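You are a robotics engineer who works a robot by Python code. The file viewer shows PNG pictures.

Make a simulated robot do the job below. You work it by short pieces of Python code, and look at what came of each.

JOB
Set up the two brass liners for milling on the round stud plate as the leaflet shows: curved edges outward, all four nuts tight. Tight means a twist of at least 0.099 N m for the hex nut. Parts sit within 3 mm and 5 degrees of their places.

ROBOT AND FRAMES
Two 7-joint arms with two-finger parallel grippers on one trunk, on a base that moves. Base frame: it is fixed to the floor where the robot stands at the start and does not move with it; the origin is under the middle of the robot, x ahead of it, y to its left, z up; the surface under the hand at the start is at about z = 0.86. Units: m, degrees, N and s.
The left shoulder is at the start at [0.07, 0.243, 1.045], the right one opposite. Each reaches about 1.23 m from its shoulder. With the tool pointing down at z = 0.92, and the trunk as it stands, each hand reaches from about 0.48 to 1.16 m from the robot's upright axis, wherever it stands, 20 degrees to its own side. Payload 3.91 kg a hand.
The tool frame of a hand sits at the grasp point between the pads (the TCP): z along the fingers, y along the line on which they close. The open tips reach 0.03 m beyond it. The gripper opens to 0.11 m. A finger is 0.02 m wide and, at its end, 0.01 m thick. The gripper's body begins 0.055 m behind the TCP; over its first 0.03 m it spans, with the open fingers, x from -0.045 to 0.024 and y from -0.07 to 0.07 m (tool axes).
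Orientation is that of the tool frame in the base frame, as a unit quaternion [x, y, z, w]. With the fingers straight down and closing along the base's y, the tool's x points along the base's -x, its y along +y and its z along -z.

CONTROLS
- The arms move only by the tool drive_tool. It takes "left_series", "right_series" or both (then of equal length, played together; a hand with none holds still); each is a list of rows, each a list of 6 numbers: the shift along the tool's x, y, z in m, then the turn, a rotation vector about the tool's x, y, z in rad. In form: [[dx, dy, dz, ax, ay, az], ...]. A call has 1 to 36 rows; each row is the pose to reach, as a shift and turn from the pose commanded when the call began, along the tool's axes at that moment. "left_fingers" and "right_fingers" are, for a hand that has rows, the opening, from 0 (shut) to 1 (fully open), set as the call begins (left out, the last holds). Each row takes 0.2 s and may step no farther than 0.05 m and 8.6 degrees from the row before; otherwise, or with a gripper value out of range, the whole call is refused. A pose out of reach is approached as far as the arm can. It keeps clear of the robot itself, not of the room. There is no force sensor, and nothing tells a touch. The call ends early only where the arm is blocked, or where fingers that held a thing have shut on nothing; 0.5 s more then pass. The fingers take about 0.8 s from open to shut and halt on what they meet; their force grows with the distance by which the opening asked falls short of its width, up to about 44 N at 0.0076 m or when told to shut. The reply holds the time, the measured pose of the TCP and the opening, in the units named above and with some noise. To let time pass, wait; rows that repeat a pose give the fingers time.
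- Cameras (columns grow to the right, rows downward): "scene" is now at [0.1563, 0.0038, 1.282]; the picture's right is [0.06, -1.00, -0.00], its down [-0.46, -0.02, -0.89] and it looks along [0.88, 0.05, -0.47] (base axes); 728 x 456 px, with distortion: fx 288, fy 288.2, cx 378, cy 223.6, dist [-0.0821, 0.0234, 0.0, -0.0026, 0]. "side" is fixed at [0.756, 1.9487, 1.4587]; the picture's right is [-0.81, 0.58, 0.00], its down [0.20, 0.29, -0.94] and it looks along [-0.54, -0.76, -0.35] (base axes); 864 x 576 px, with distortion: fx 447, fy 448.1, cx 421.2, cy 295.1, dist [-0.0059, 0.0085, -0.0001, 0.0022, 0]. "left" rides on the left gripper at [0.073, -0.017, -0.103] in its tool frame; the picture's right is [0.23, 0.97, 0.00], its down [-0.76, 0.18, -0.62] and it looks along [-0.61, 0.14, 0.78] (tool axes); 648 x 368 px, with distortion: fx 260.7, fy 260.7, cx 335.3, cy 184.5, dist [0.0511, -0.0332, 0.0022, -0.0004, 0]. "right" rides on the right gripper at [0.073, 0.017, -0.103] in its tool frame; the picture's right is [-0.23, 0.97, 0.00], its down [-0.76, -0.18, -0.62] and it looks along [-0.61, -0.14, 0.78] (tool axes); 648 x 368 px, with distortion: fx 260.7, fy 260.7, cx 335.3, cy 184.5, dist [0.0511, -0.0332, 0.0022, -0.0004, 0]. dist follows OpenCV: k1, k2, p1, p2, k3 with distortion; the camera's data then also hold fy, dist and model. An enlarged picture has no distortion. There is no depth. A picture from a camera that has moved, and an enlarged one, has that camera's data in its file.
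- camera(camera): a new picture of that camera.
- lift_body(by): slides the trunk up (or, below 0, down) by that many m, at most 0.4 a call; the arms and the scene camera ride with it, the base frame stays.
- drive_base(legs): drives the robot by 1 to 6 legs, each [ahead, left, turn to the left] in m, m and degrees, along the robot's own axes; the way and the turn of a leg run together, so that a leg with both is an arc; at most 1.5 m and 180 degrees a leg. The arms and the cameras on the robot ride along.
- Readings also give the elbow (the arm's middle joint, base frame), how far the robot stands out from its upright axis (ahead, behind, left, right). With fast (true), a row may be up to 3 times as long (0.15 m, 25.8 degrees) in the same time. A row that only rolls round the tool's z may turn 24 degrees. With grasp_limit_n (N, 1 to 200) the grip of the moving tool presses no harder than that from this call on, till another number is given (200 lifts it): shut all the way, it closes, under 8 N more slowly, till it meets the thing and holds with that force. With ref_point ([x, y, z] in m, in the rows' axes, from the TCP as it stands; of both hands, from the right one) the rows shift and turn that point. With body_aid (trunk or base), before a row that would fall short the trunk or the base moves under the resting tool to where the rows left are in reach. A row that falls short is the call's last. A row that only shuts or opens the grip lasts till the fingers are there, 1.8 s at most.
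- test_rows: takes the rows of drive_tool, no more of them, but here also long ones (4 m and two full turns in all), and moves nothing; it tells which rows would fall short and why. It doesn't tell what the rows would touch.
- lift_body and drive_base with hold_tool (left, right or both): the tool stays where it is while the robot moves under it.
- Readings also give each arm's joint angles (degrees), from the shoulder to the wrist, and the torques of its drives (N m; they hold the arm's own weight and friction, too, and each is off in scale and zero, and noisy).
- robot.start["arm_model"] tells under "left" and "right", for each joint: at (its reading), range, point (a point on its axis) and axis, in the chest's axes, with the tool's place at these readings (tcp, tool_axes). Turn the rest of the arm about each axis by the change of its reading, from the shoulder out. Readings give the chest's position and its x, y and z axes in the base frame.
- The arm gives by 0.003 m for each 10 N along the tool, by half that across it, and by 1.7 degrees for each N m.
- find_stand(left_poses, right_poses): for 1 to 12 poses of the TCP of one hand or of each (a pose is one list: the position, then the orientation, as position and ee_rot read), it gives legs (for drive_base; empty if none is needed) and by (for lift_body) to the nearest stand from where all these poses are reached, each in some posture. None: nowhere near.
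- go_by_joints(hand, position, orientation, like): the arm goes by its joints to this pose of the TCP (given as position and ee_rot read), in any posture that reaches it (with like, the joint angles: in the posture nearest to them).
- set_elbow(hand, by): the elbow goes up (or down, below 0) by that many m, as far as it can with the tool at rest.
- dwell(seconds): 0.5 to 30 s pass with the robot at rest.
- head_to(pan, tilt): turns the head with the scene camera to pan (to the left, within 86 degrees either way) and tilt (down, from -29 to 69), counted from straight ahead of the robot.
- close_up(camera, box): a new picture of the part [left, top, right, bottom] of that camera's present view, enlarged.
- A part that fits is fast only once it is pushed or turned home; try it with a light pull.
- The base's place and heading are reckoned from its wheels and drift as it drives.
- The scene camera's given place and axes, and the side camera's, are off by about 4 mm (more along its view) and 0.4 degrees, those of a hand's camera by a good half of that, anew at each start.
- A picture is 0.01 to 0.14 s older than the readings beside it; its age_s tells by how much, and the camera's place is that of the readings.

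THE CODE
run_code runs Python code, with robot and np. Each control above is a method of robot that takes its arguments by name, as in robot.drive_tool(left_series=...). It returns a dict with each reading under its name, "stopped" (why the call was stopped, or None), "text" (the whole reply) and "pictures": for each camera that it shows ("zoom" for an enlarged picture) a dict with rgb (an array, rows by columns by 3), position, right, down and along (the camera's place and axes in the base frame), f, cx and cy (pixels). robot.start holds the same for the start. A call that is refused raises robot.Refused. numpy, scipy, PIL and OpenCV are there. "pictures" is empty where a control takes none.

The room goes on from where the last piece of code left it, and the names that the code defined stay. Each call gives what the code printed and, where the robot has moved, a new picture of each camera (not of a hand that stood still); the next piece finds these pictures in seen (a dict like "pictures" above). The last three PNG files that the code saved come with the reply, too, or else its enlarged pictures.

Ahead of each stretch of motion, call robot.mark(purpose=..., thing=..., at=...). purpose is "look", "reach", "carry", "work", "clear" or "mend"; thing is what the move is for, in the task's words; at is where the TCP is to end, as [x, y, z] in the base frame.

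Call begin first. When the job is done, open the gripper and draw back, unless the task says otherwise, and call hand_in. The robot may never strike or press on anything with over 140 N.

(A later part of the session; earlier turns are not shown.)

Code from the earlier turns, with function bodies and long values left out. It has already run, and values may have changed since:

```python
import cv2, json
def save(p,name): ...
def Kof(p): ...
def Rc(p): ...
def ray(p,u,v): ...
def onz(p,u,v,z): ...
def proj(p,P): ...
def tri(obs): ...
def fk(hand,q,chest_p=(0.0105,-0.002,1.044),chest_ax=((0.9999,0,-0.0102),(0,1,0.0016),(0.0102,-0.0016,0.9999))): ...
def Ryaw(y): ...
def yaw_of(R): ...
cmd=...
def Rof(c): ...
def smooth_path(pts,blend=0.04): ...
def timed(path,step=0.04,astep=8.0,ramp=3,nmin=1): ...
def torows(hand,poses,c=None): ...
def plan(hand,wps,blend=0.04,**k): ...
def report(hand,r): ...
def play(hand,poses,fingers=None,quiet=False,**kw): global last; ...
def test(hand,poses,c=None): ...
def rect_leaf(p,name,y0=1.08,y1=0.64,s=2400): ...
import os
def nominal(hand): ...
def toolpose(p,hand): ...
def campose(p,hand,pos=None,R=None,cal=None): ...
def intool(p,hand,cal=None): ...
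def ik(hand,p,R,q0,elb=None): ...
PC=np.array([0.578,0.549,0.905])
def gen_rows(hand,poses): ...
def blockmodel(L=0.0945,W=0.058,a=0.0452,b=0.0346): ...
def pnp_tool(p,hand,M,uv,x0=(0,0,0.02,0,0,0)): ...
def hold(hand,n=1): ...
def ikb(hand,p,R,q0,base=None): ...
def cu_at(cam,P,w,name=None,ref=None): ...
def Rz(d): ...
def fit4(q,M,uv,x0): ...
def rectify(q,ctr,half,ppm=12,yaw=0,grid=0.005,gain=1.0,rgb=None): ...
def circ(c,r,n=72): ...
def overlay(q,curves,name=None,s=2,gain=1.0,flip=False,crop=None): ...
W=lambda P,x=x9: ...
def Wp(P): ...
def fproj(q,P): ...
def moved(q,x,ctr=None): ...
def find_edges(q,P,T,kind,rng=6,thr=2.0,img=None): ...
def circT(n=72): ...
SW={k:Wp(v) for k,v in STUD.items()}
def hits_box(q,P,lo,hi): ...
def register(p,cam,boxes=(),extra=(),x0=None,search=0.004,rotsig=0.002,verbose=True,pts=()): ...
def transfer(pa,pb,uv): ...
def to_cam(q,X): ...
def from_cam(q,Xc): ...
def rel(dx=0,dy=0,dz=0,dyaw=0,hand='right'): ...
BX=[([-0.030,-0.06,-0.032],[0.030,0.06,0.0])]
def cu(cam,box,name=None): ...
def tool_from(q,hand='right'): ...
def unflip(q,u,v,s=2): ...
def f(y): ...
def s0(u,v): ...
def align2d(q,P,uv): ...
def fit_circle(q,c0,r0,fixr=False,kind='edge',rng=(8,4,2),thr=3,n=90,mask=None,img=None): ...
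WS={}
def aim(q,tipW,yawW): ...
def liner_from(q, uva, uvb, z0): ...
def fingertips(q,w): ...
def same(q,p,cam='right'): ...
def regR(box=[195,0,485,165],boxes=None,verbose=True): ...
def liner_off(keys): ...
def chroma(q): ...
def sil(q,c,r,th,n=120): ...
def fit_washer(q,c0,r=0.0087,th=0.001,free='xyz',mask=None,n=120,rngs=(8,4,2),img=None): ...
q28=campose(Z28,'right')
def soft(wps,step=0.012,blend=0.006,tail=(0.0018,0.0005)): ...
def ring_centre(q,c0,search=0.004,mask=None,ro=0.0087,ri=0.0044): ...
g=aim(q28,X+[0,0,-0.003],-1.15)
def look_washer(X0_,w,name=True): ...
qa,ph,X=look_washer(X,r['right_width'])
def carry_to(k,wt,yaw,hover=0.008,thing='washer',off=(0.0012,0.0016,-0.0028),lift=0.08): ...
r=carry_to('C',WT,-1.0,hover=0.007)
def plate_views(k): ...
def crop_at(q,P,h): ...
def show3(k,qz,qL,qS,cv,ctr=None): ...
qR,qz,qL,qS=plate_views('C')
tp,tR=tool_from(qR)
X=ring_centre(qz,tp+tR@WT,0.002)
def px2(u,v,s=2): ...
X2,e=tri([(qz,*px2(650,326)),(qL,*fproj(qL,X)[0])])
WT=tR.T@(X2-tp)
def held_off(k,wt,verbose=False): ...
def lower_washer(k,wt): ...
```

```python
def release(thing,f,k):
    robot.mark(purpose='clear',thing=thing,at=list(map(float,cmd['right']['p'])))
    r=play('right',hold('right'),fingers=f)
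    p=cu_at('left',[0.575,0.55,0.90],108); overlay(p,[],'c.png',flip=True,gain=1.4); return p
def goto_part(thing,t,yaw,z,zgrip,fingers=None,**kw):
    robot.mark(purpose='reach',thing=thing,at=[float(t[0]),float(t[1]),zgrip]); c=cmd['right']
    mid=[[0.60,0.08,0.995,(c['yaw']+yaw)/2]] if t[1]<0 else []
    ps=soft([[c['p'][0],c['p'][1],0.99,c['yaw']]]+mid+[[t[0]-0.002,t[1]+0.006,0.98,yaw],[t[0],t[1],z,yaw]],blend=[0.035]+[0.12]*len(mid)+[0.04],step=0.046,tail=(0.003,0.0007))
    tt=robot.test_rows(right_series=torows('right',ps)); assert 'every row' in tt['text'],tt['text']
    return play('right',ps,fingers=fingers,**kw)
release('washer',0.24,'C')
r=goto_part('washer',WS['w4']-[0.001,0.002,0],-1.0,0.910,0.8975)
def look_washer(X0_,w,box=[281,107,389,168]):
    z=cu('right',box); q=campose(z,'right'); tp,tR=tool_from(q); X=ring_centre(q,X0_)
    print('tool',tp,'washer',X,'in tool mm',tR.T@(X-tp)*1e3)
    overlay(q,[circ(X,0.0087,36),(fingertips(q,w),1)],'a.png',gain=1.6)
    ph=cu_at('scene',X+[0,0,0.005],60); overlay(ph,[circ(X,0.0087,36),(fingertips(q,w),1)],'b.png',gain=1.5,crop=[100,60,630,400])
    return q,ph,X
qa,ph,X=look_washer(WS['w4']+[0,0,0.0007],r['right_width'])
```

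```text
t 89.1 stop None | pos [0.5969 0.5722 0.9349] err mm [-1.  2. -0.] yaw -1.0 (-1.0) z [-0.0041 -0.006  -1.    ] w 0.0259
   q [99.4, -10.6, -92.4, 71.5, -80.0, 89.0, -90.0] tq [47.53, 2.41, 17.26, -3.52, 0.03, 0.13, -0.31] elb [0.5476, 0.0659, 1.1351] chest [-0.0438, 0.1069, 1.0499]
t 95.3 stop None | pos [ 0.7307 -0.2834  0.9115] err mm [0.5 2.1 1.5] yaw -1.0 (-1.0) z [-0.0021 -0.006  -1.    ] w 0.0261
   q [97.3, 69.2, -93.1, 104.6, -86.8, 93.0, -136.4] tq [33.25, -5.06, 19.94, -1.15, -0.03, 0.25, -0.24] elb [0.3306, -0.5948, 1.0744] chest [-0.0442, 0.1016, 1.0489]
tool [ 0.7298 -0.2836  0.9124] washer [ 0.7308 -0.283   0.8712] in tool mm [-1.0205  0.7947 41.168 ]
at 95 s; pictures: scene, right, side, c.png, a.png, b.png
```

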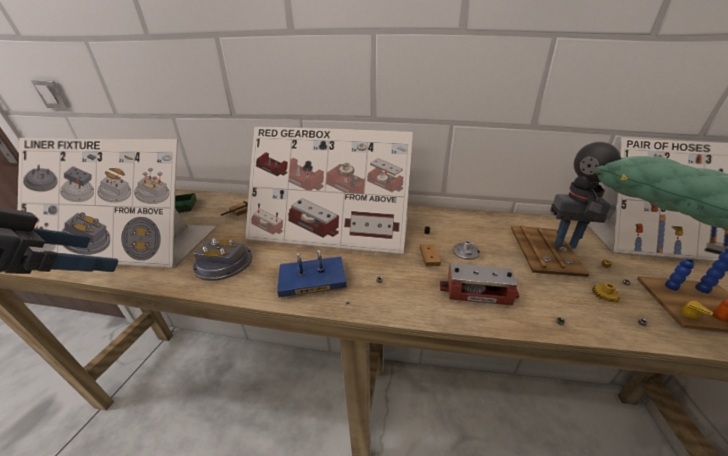

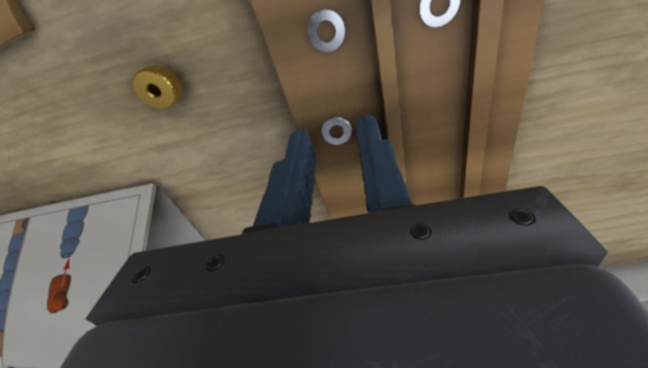

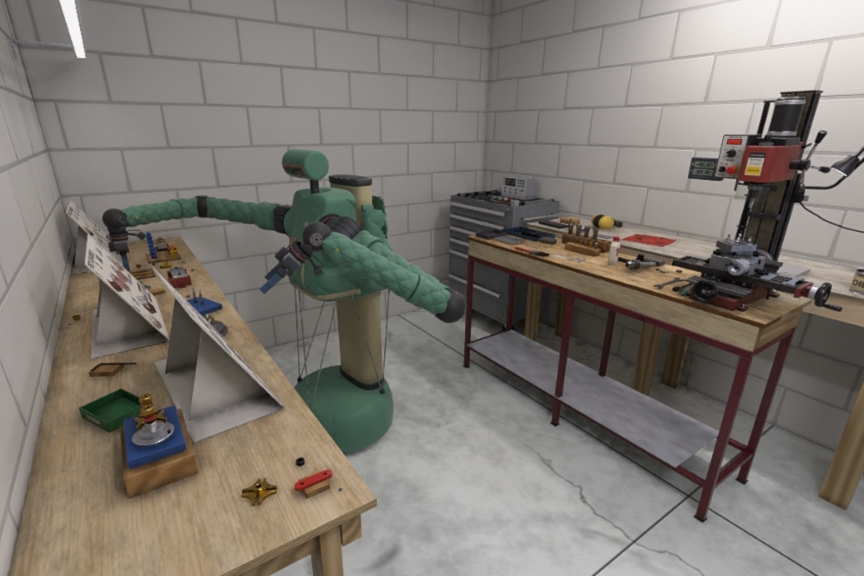

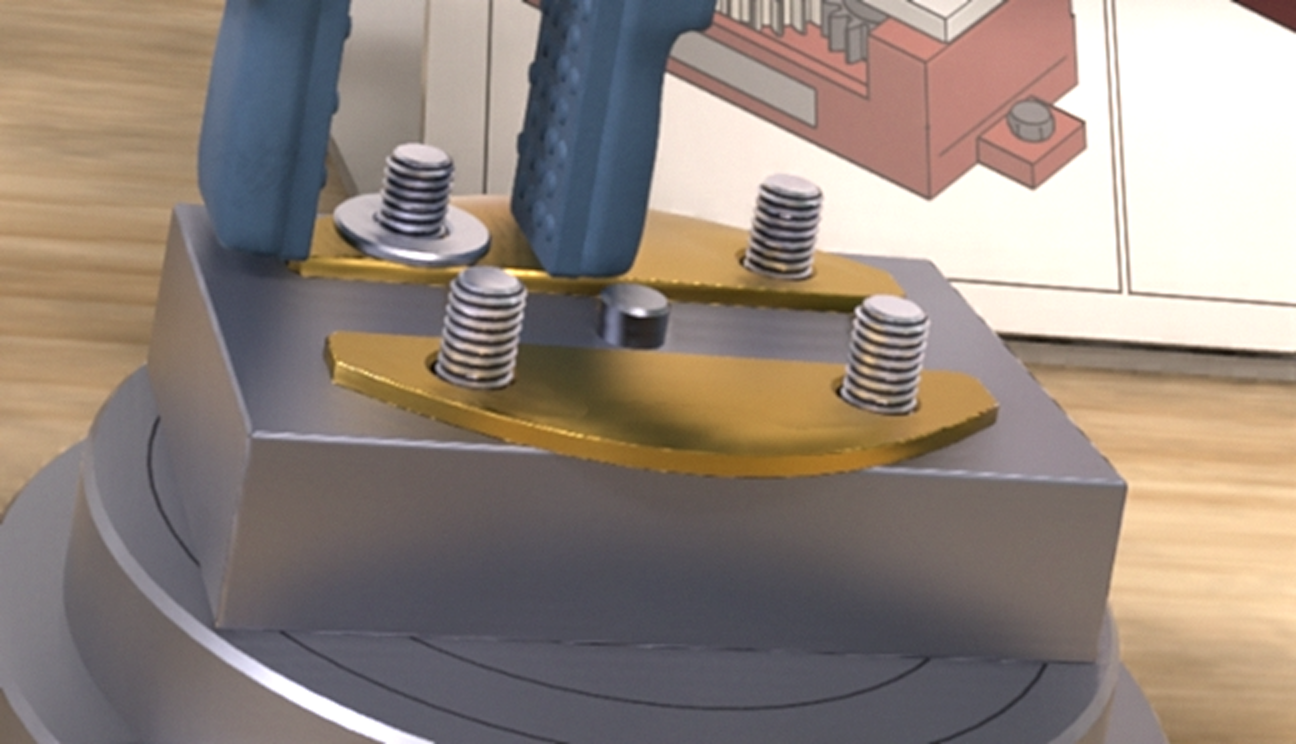

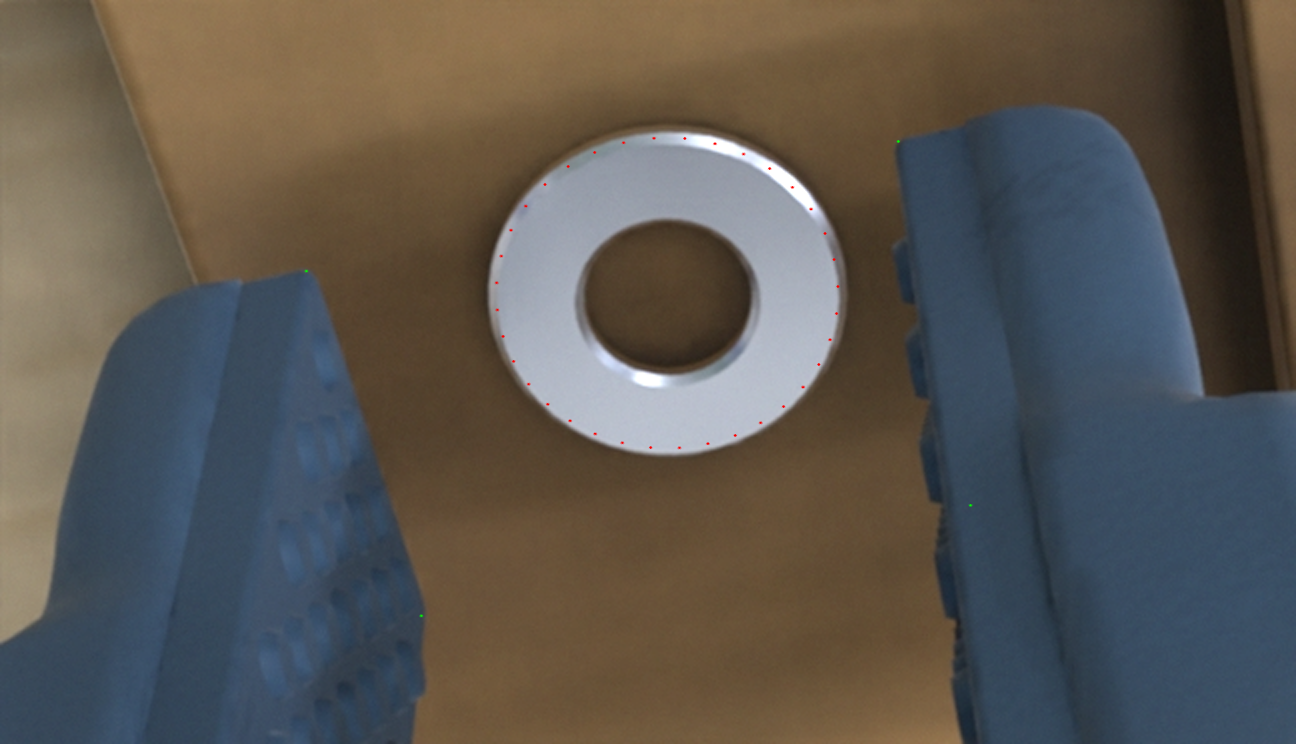

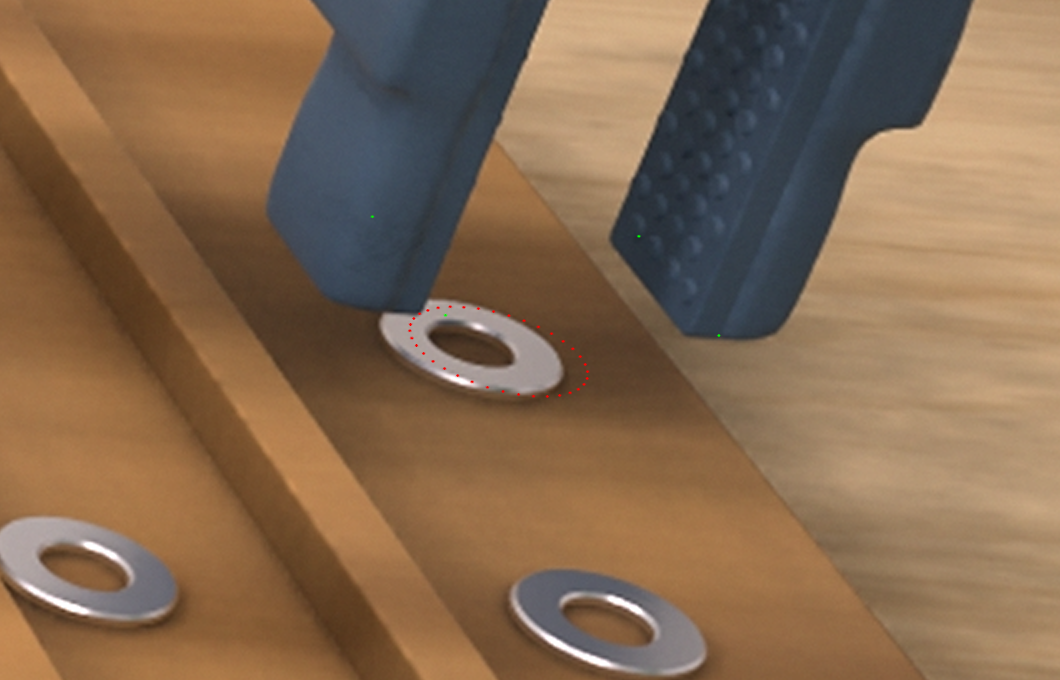

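```python
def hp(u,v): a=px2(u,v); return (a[0]+100,a[1]+60)
qh=align2d(ph,fingertips(qa,0.0261)[:3],[hp(422,313),hp(685,336),hp(610,238)])
X,e=tri([(qa,*px2(668,302)),(qh,*hp(471,343.5))]); tp,tR=tool_from(qa); print(X,e,tR.T@(X-tp)*1e3)
g=aim(qa,X+[0,0,-0.0016-0.0008],yaw_of(tR)); print(g)
r=play('right',soft([g+[0,0,0.007,0],g],step=0.008))
qa,ph,X=look_washer(X,r['right_width'],[281,115,389,176]); os.replace('b.png','c.png')
r=play('right',hold('right'),fingers=0.0)
qa,ph,X=look_washer(X,r['right_width'],[281,115,389,176])
```

```text
align [-14.1258   0.2888] [ 2.6 -1.1 -2.6  0.2 -0.1  0.9]
[ 0.7306 -0.2828  0.8723] [array([1.2, 0.7]), array([0.1, 0.3])] [-0.8178  1.0357 40.0702]
[ 0.731  -0.2846  0.8975 -1.    ]
t 96.4 stop None | pos [ 0.7313 -0.2832  0.9004] err mm [0.3 1.4 2.9] yaw -1.0 (-1.0) z [-0.0021 -0.006  -1.    ] w 0.0261
   q [96.5, 69.2, -93.2, 104.6, -87.4, 92.1, -136.4] tq [31.95, -4.67, 18.55, -0.14, 0.27, 0.36, -0.27] elb [0.3342, -0.5926, 1.0744] chest [-0.0442, 0.1017, 1.049]
tool [ 0.7319 -0.2832  0.8998] washer [ 0.7302 -0.2837  0.8723] in tool mm [ 1.7171 -0.4032 27.5531]
t 97.4 stop None | pos [ 0.7312 -0.2831  0.9003] err mm [0.2 1.5 2.8] yaw -1.0 (-1.0) z [ 0.  0. -1.] w 0.017
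   q [96.4, 69.2, -93.2, 104.6, -87.3, 91.9, -136.4] tq [31.35, -3.68, 18.22, -1.33, -0.04, 0.29, -0.35] elb [0.3318, -0.5933, 1.0722] chest [-0.0445, 0.1019, 1.0489]
tool [ 0.7315 -0.2844  0.8992] washer [ 0.7295 -0.284   0.8723] in tool mm [ 2.0703  0.3604 26.9245]
at 97 s; pictures: scene, right, side, c.png, a.png, b.png
```

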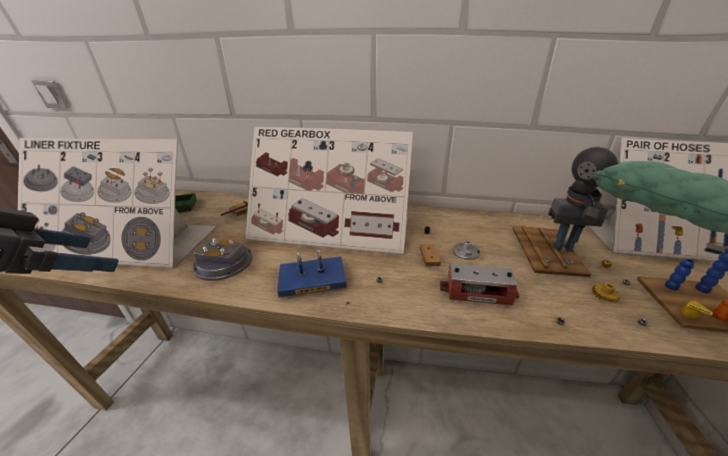

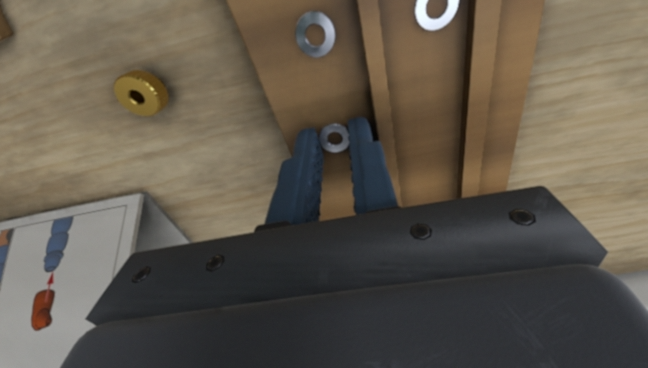

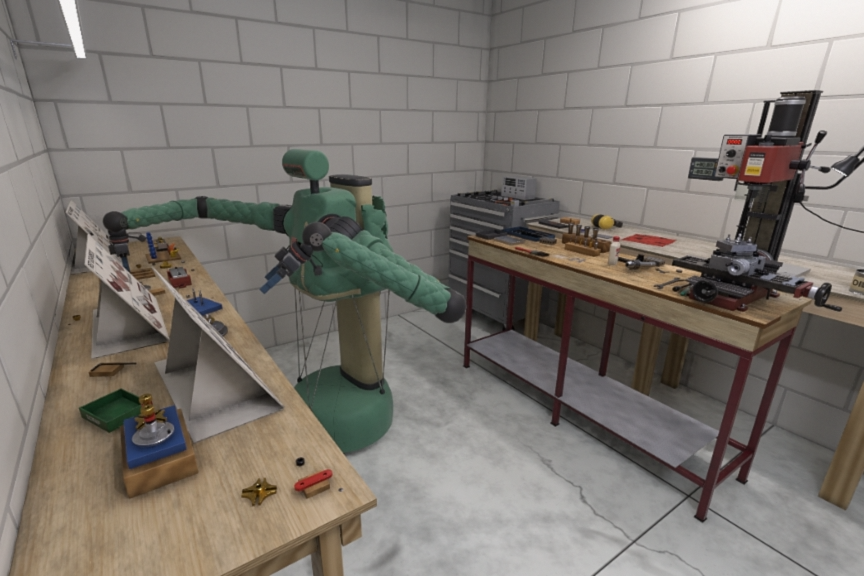

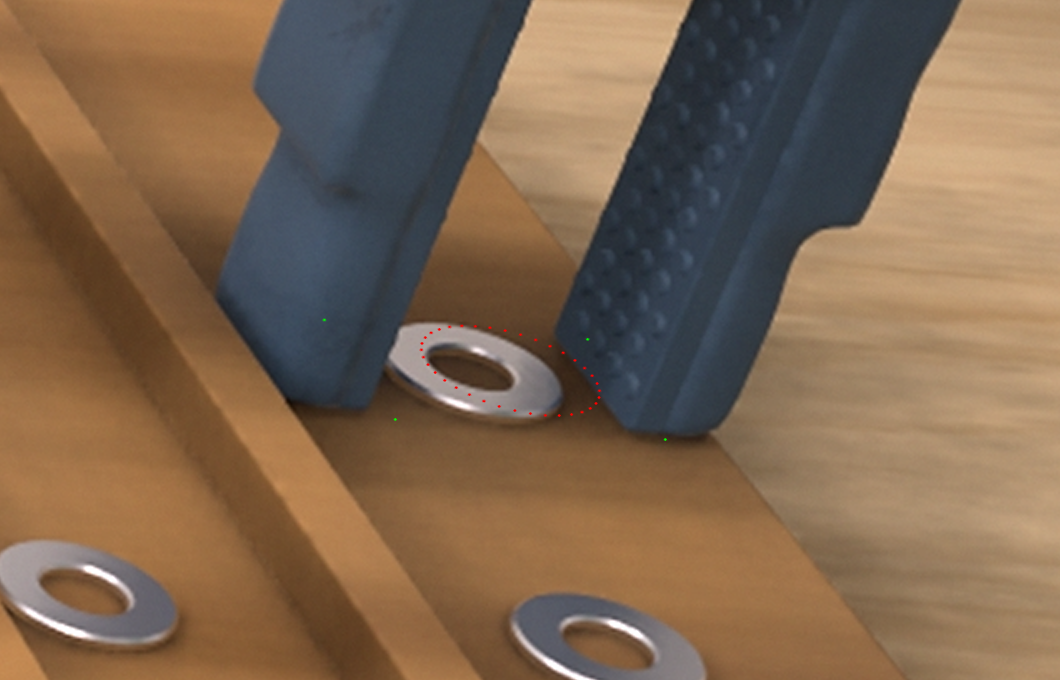

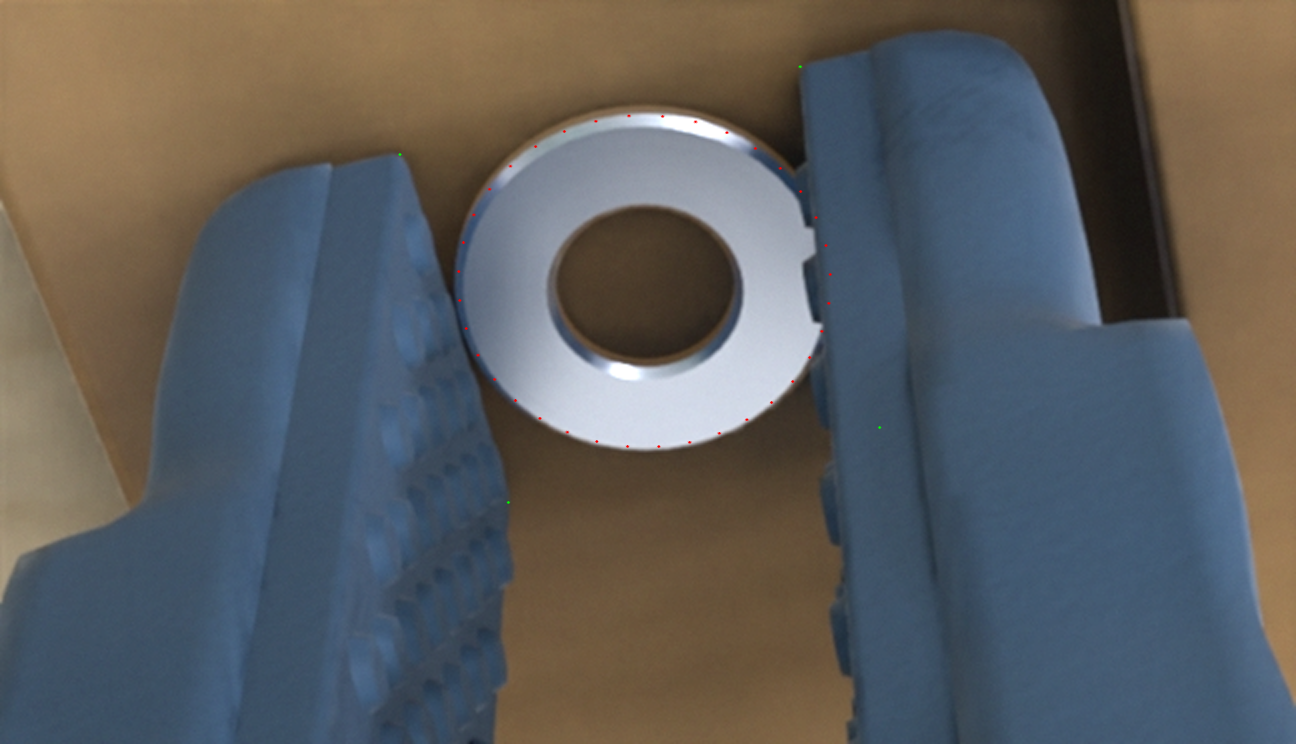

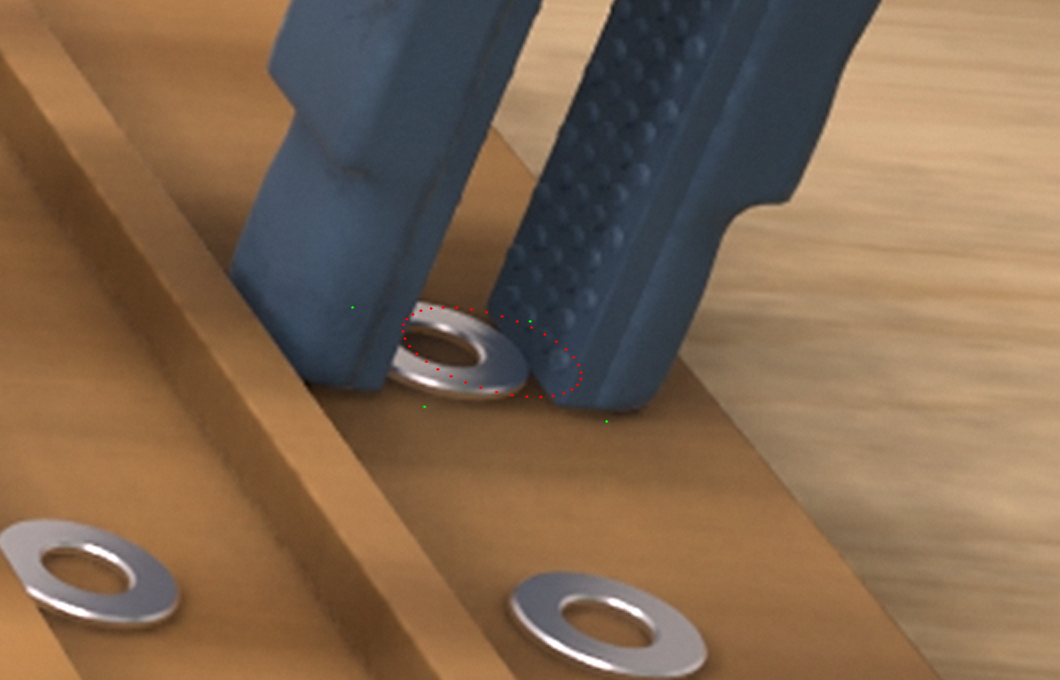

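```python
WT=onz(intool(qa,'right'),*px2(645,292),0.0285); print(WT*1e3)
r=carry_to('D',WT,-1.0,hover=0.007)
def hover_views(k):
    global qR,qz,qL,qS,tp,tR,X
    qR,qz,qL,qS=plate_views(k); tp,tR=tool_from(qR); X=tp+tR@WT; print((X-SW[k])*1e3)
    show3(k,qz,qL,qS,[circ(X,0.0087,36),(circ(X,0.0046,20),0),(circ(SW[k],0.0031,16),2)])
hover_views('D')
```

```text
[ 0.9585  0.1453 28.5   ]
t 103.3 stop None | pos [0.5971 0.5268 0.949 ] err mm [-0.8  0.9 -1. ] yaw -1.0 (-1.0) z [-0.    -0.002 -1.   ] w 0.0169
   q [100.3, -5.4, -91.6, 78.4, -79.8, 89.3, -88.1] tq [49.22, 3.35, 19.01, -3.1, 0.08, 0.18, -0.29] elb [0.5584, 0.0194, 1.1438] chest [-0.0445, 0.1048, 1.0482]
right reg [ 1.38  0.18 -1.59  0.05 -0.12 -0.  ] n 50 / 109 res 0.04
left reg [-1.48 -0.79 -0.24 -0.21 -0.16  0.  ] n 96 / 96 res 0.02
scene reg [ 0.28 -0.03 -0.17 -0.03 -0.   -0.  ] n 95 / 96 res 0.02
[-0.2181  0.2585  7.067 ]
at 103 s; pictures: scene, right, side, a.png, b.png, c.png
```

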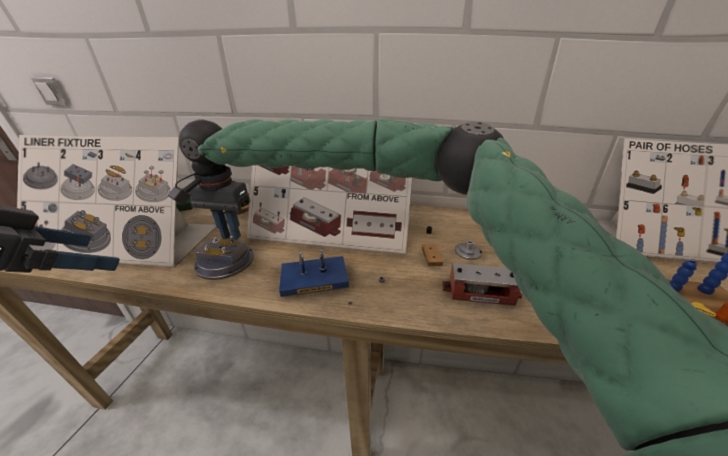

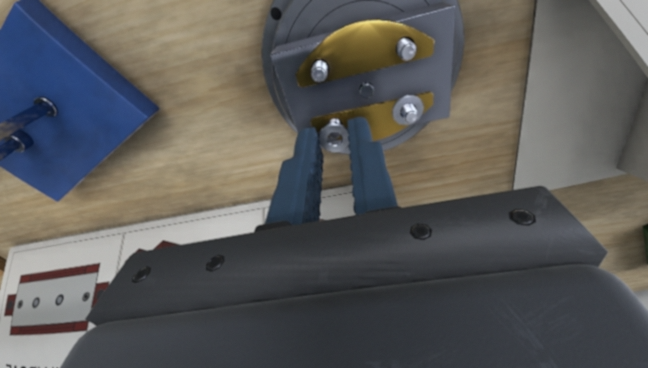

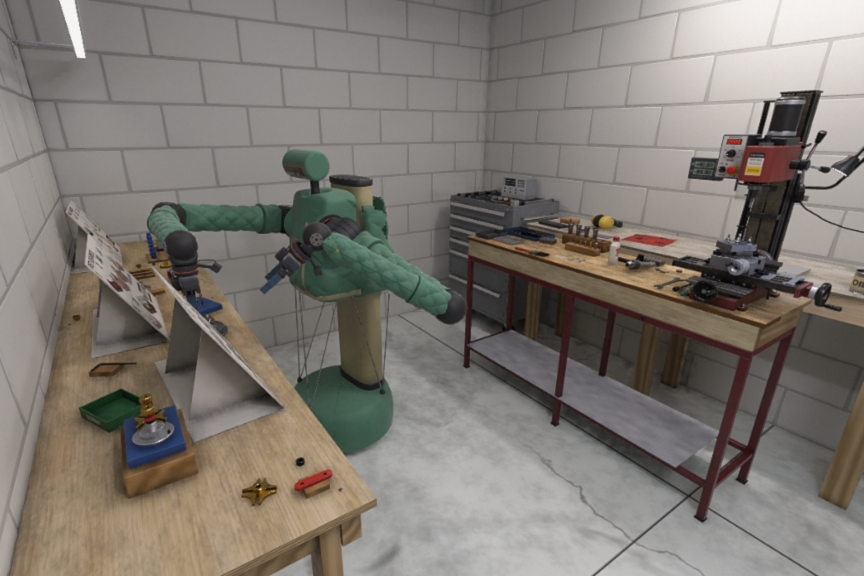

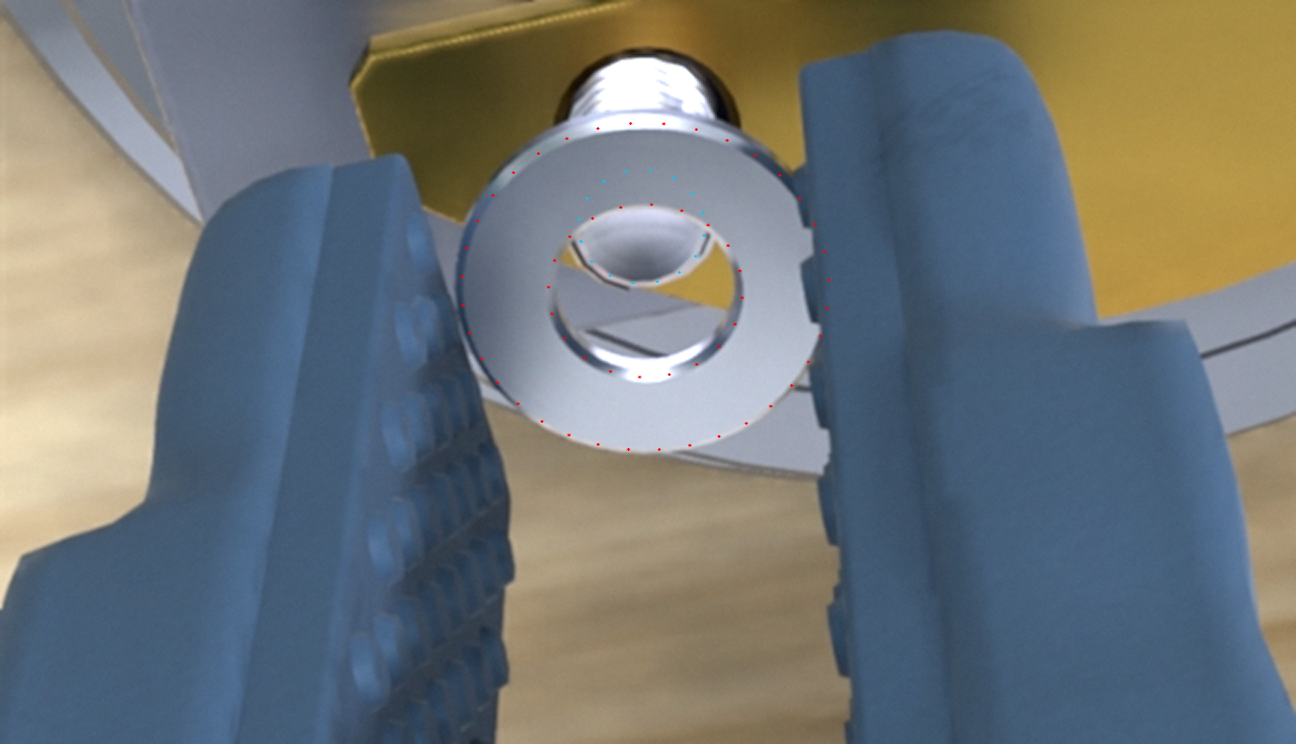

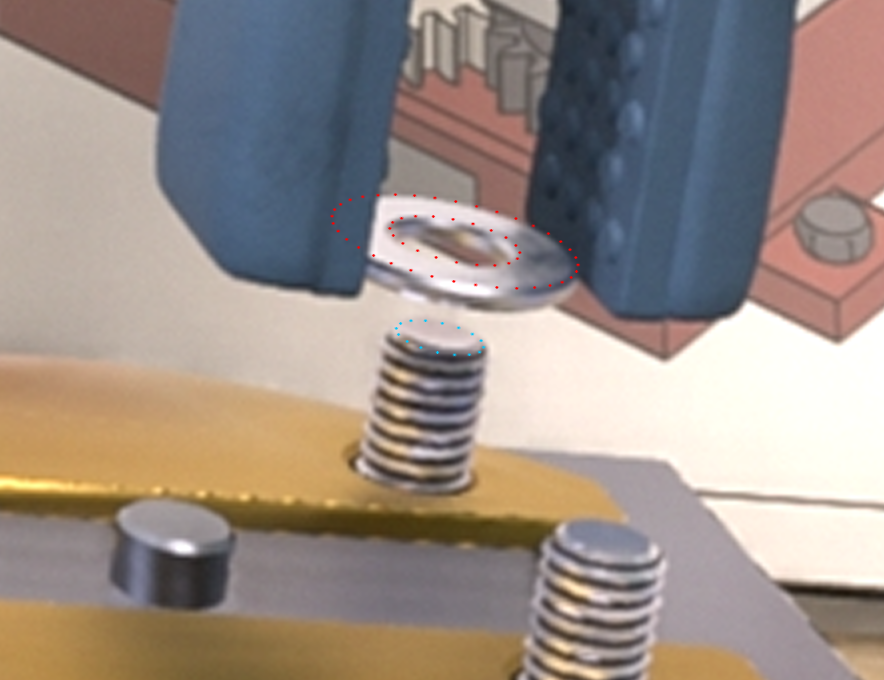

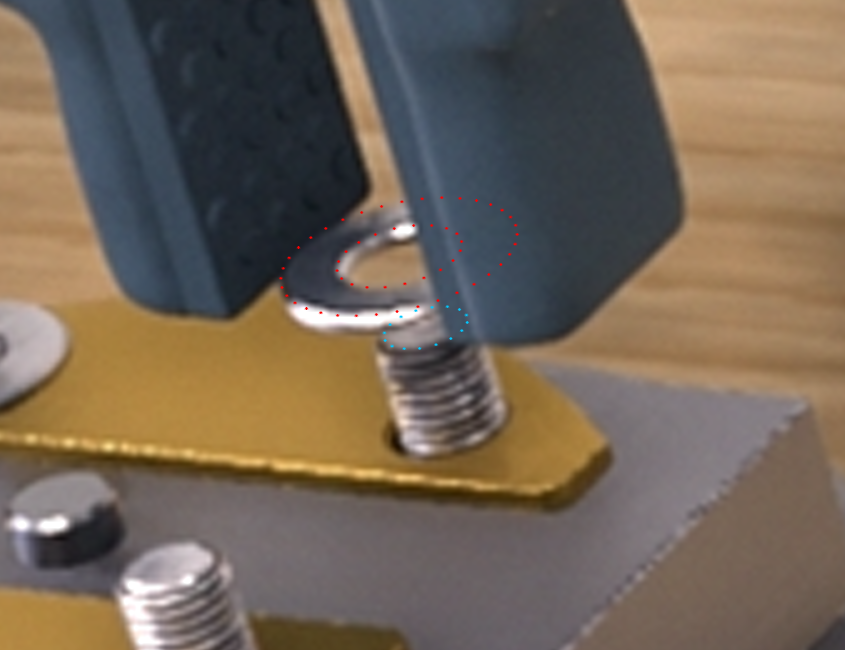

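```python
WT=onz(intool(qz,'right'),*px2(646,294),0.0286)
lower_washer('D',WT)
```

```text
held - stud mm [-0.05  0.26  6.98] tool z [ 0.0006 -0.0008 -1.    ] yaw -1.2 off [ 0.96  1.88 -2.72]
t 105.2 stop None | pos [0.5977 0.5267 0.9337] err mm [-0.3  1.  -1.4] yaw -1.0 (-1.0) z [-0.002 -0.002 -1.   ] w 0.0169
   q [99.4, -5.4, -92.2, 78.7, -80.5, 88.5, -88.0] tq [49.87, 2.75, 18.29, -3.34, 0.02, 0.46, -0.3] elb [0.5636, 0.0175, 1.1356] chest [-0.0446, 0.1048, 1.0482]
held - stud mm [ 0.2  -0.38 -7.24] tool z [ 0.0002 -0.0023 -1.    ] yaw -1.1 off [ 1.18  1.54 -2.06]
right reg [ 1.97 -0.16 -1.49  0.09 -0.03 -0.  ] n 55 / 96 res 0.03
left reg [-1.67 -0.68 -0.25 -0.15 -0.1   0.  ] n 96 / 96 res 0.01
scene reg [-0.06 -0.18  0.15  0.02 -0.05  0.  ] n 96 / 96 res 0.01
at 105 s; pictures: scene, right, side, a.png, b.png, c.png
```

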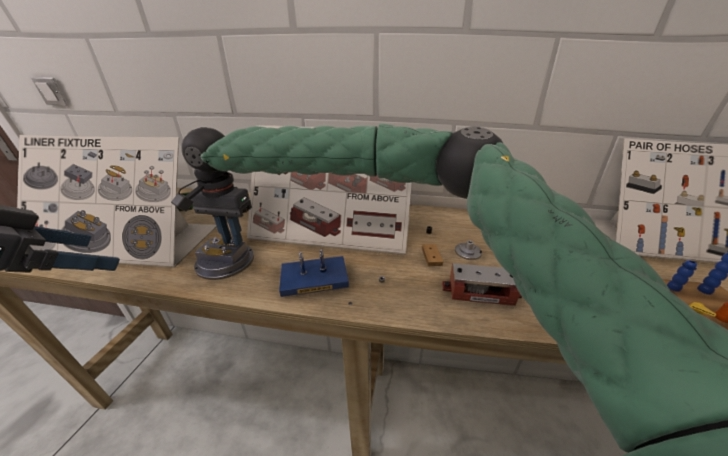

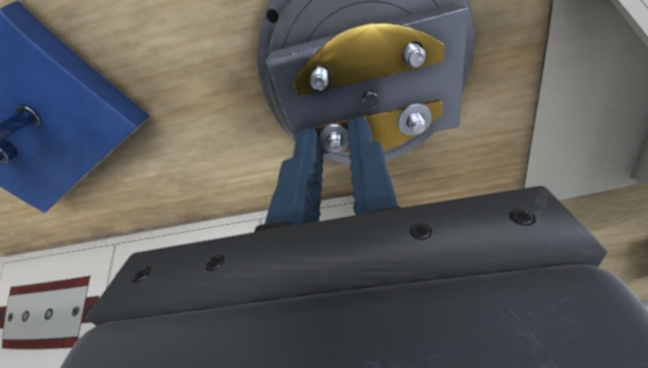

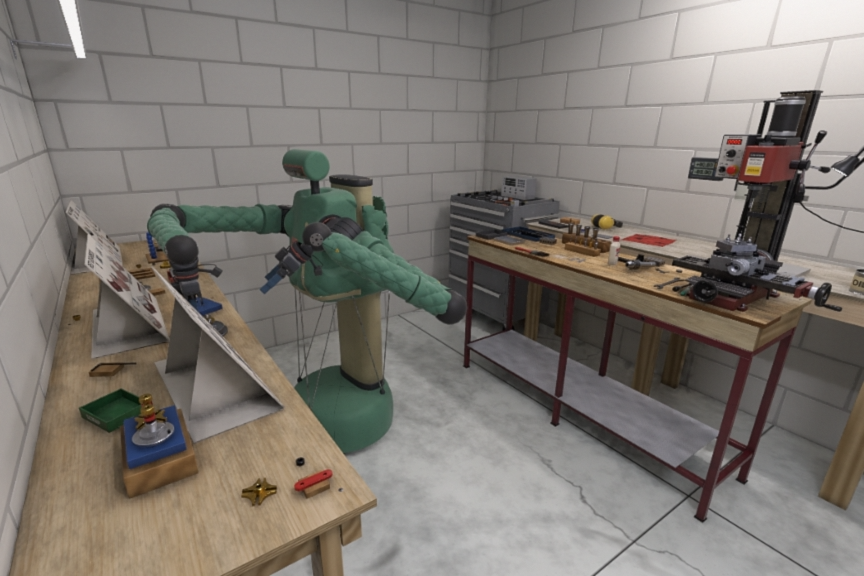

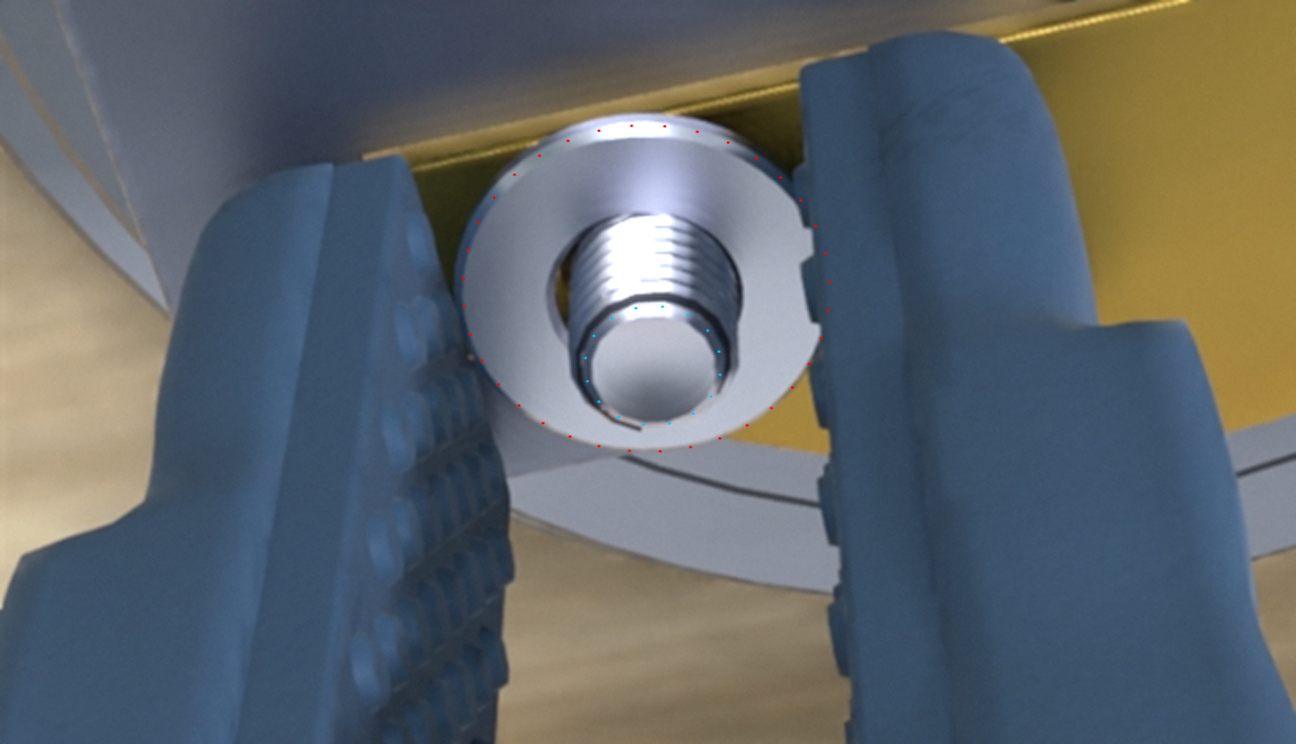

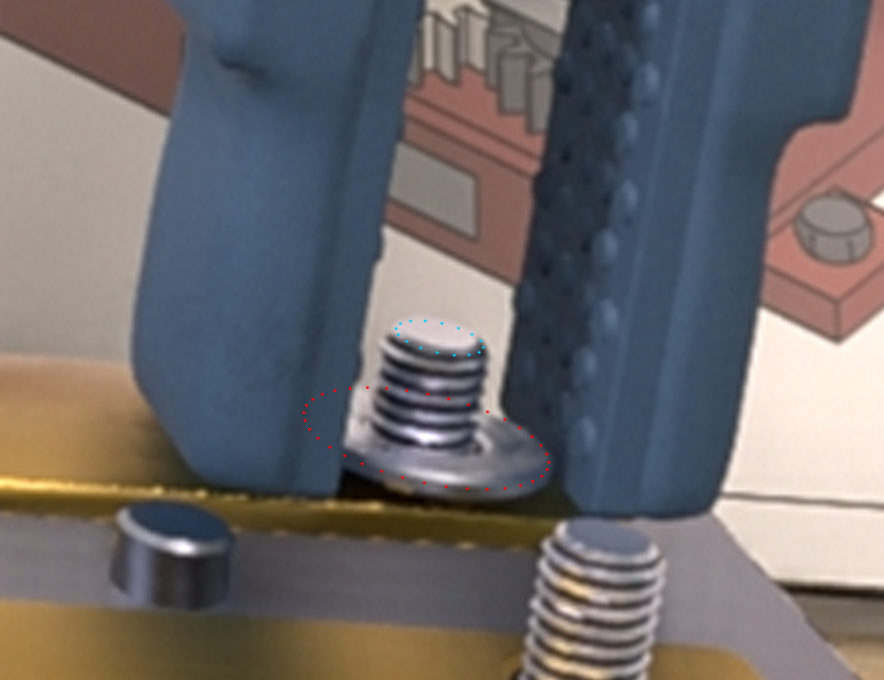

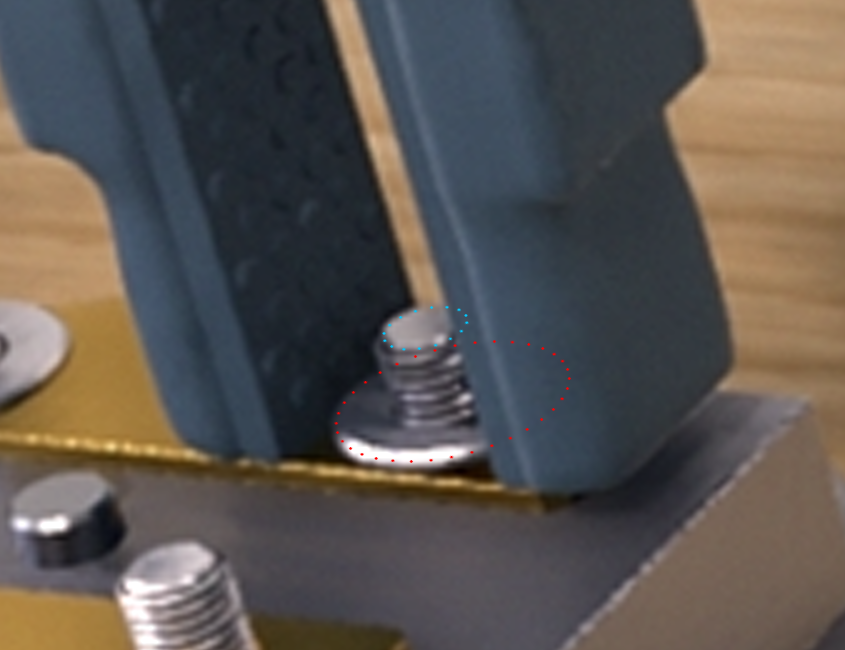

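```python
release('washer',0.24,'D')
r=goto_part('washer',WS['w3']-[0.001,0.0018,0],-91.0,0.912,0.898)
qa,ph,X=look_washer(WS['w3']+[0,0,0.0012],r['right_width'])
```

```text
t 106.2 stop None | pos [0.5979 0.5267 0.934 ] err mm [-0.1  1.  -1.1] yaw -0.9 (-1.0) z [-0.002 -0.006 -1.   ] w 0.0259
   q [99.5, -5.4, -92.2, 78.6, -80.4, 88.6, -88.0] tq [49.78, 2.35, 19.05, -3.35, 0.08, 0.22, -0.26] elb [0.5636, 0.0175, 1.1356] chest [-0.0445, 0.1047, 1.0482]
t 112.0 stop None | pos [ 0.6784 -0.2763  0.9131] err mm [-0.1  1.2  1.1] yaw -90.8 (-91.0) z [-0.0043 -0.0014 -1.    ] w 0.0259
   q [104.3, 72.7, -100.4, 111.9, -85.0, 91.4, -43.2] tq [30.0, -9.28, 19.31, -1.36, 0.1, 0.24, -0.22] elb [0.2999, -0.6114, 1.095] chest [-0.0446, 0.1008, 1.0496]
tool [ 0.6796 -0.2757  0.9143] washer [ 0.6797 -0.2777  0.8717] in tool mm [-1.7518  0.3109 42.6216]
at 112 s; pictures: scene, right, side, c.png, a.png, b.png
```

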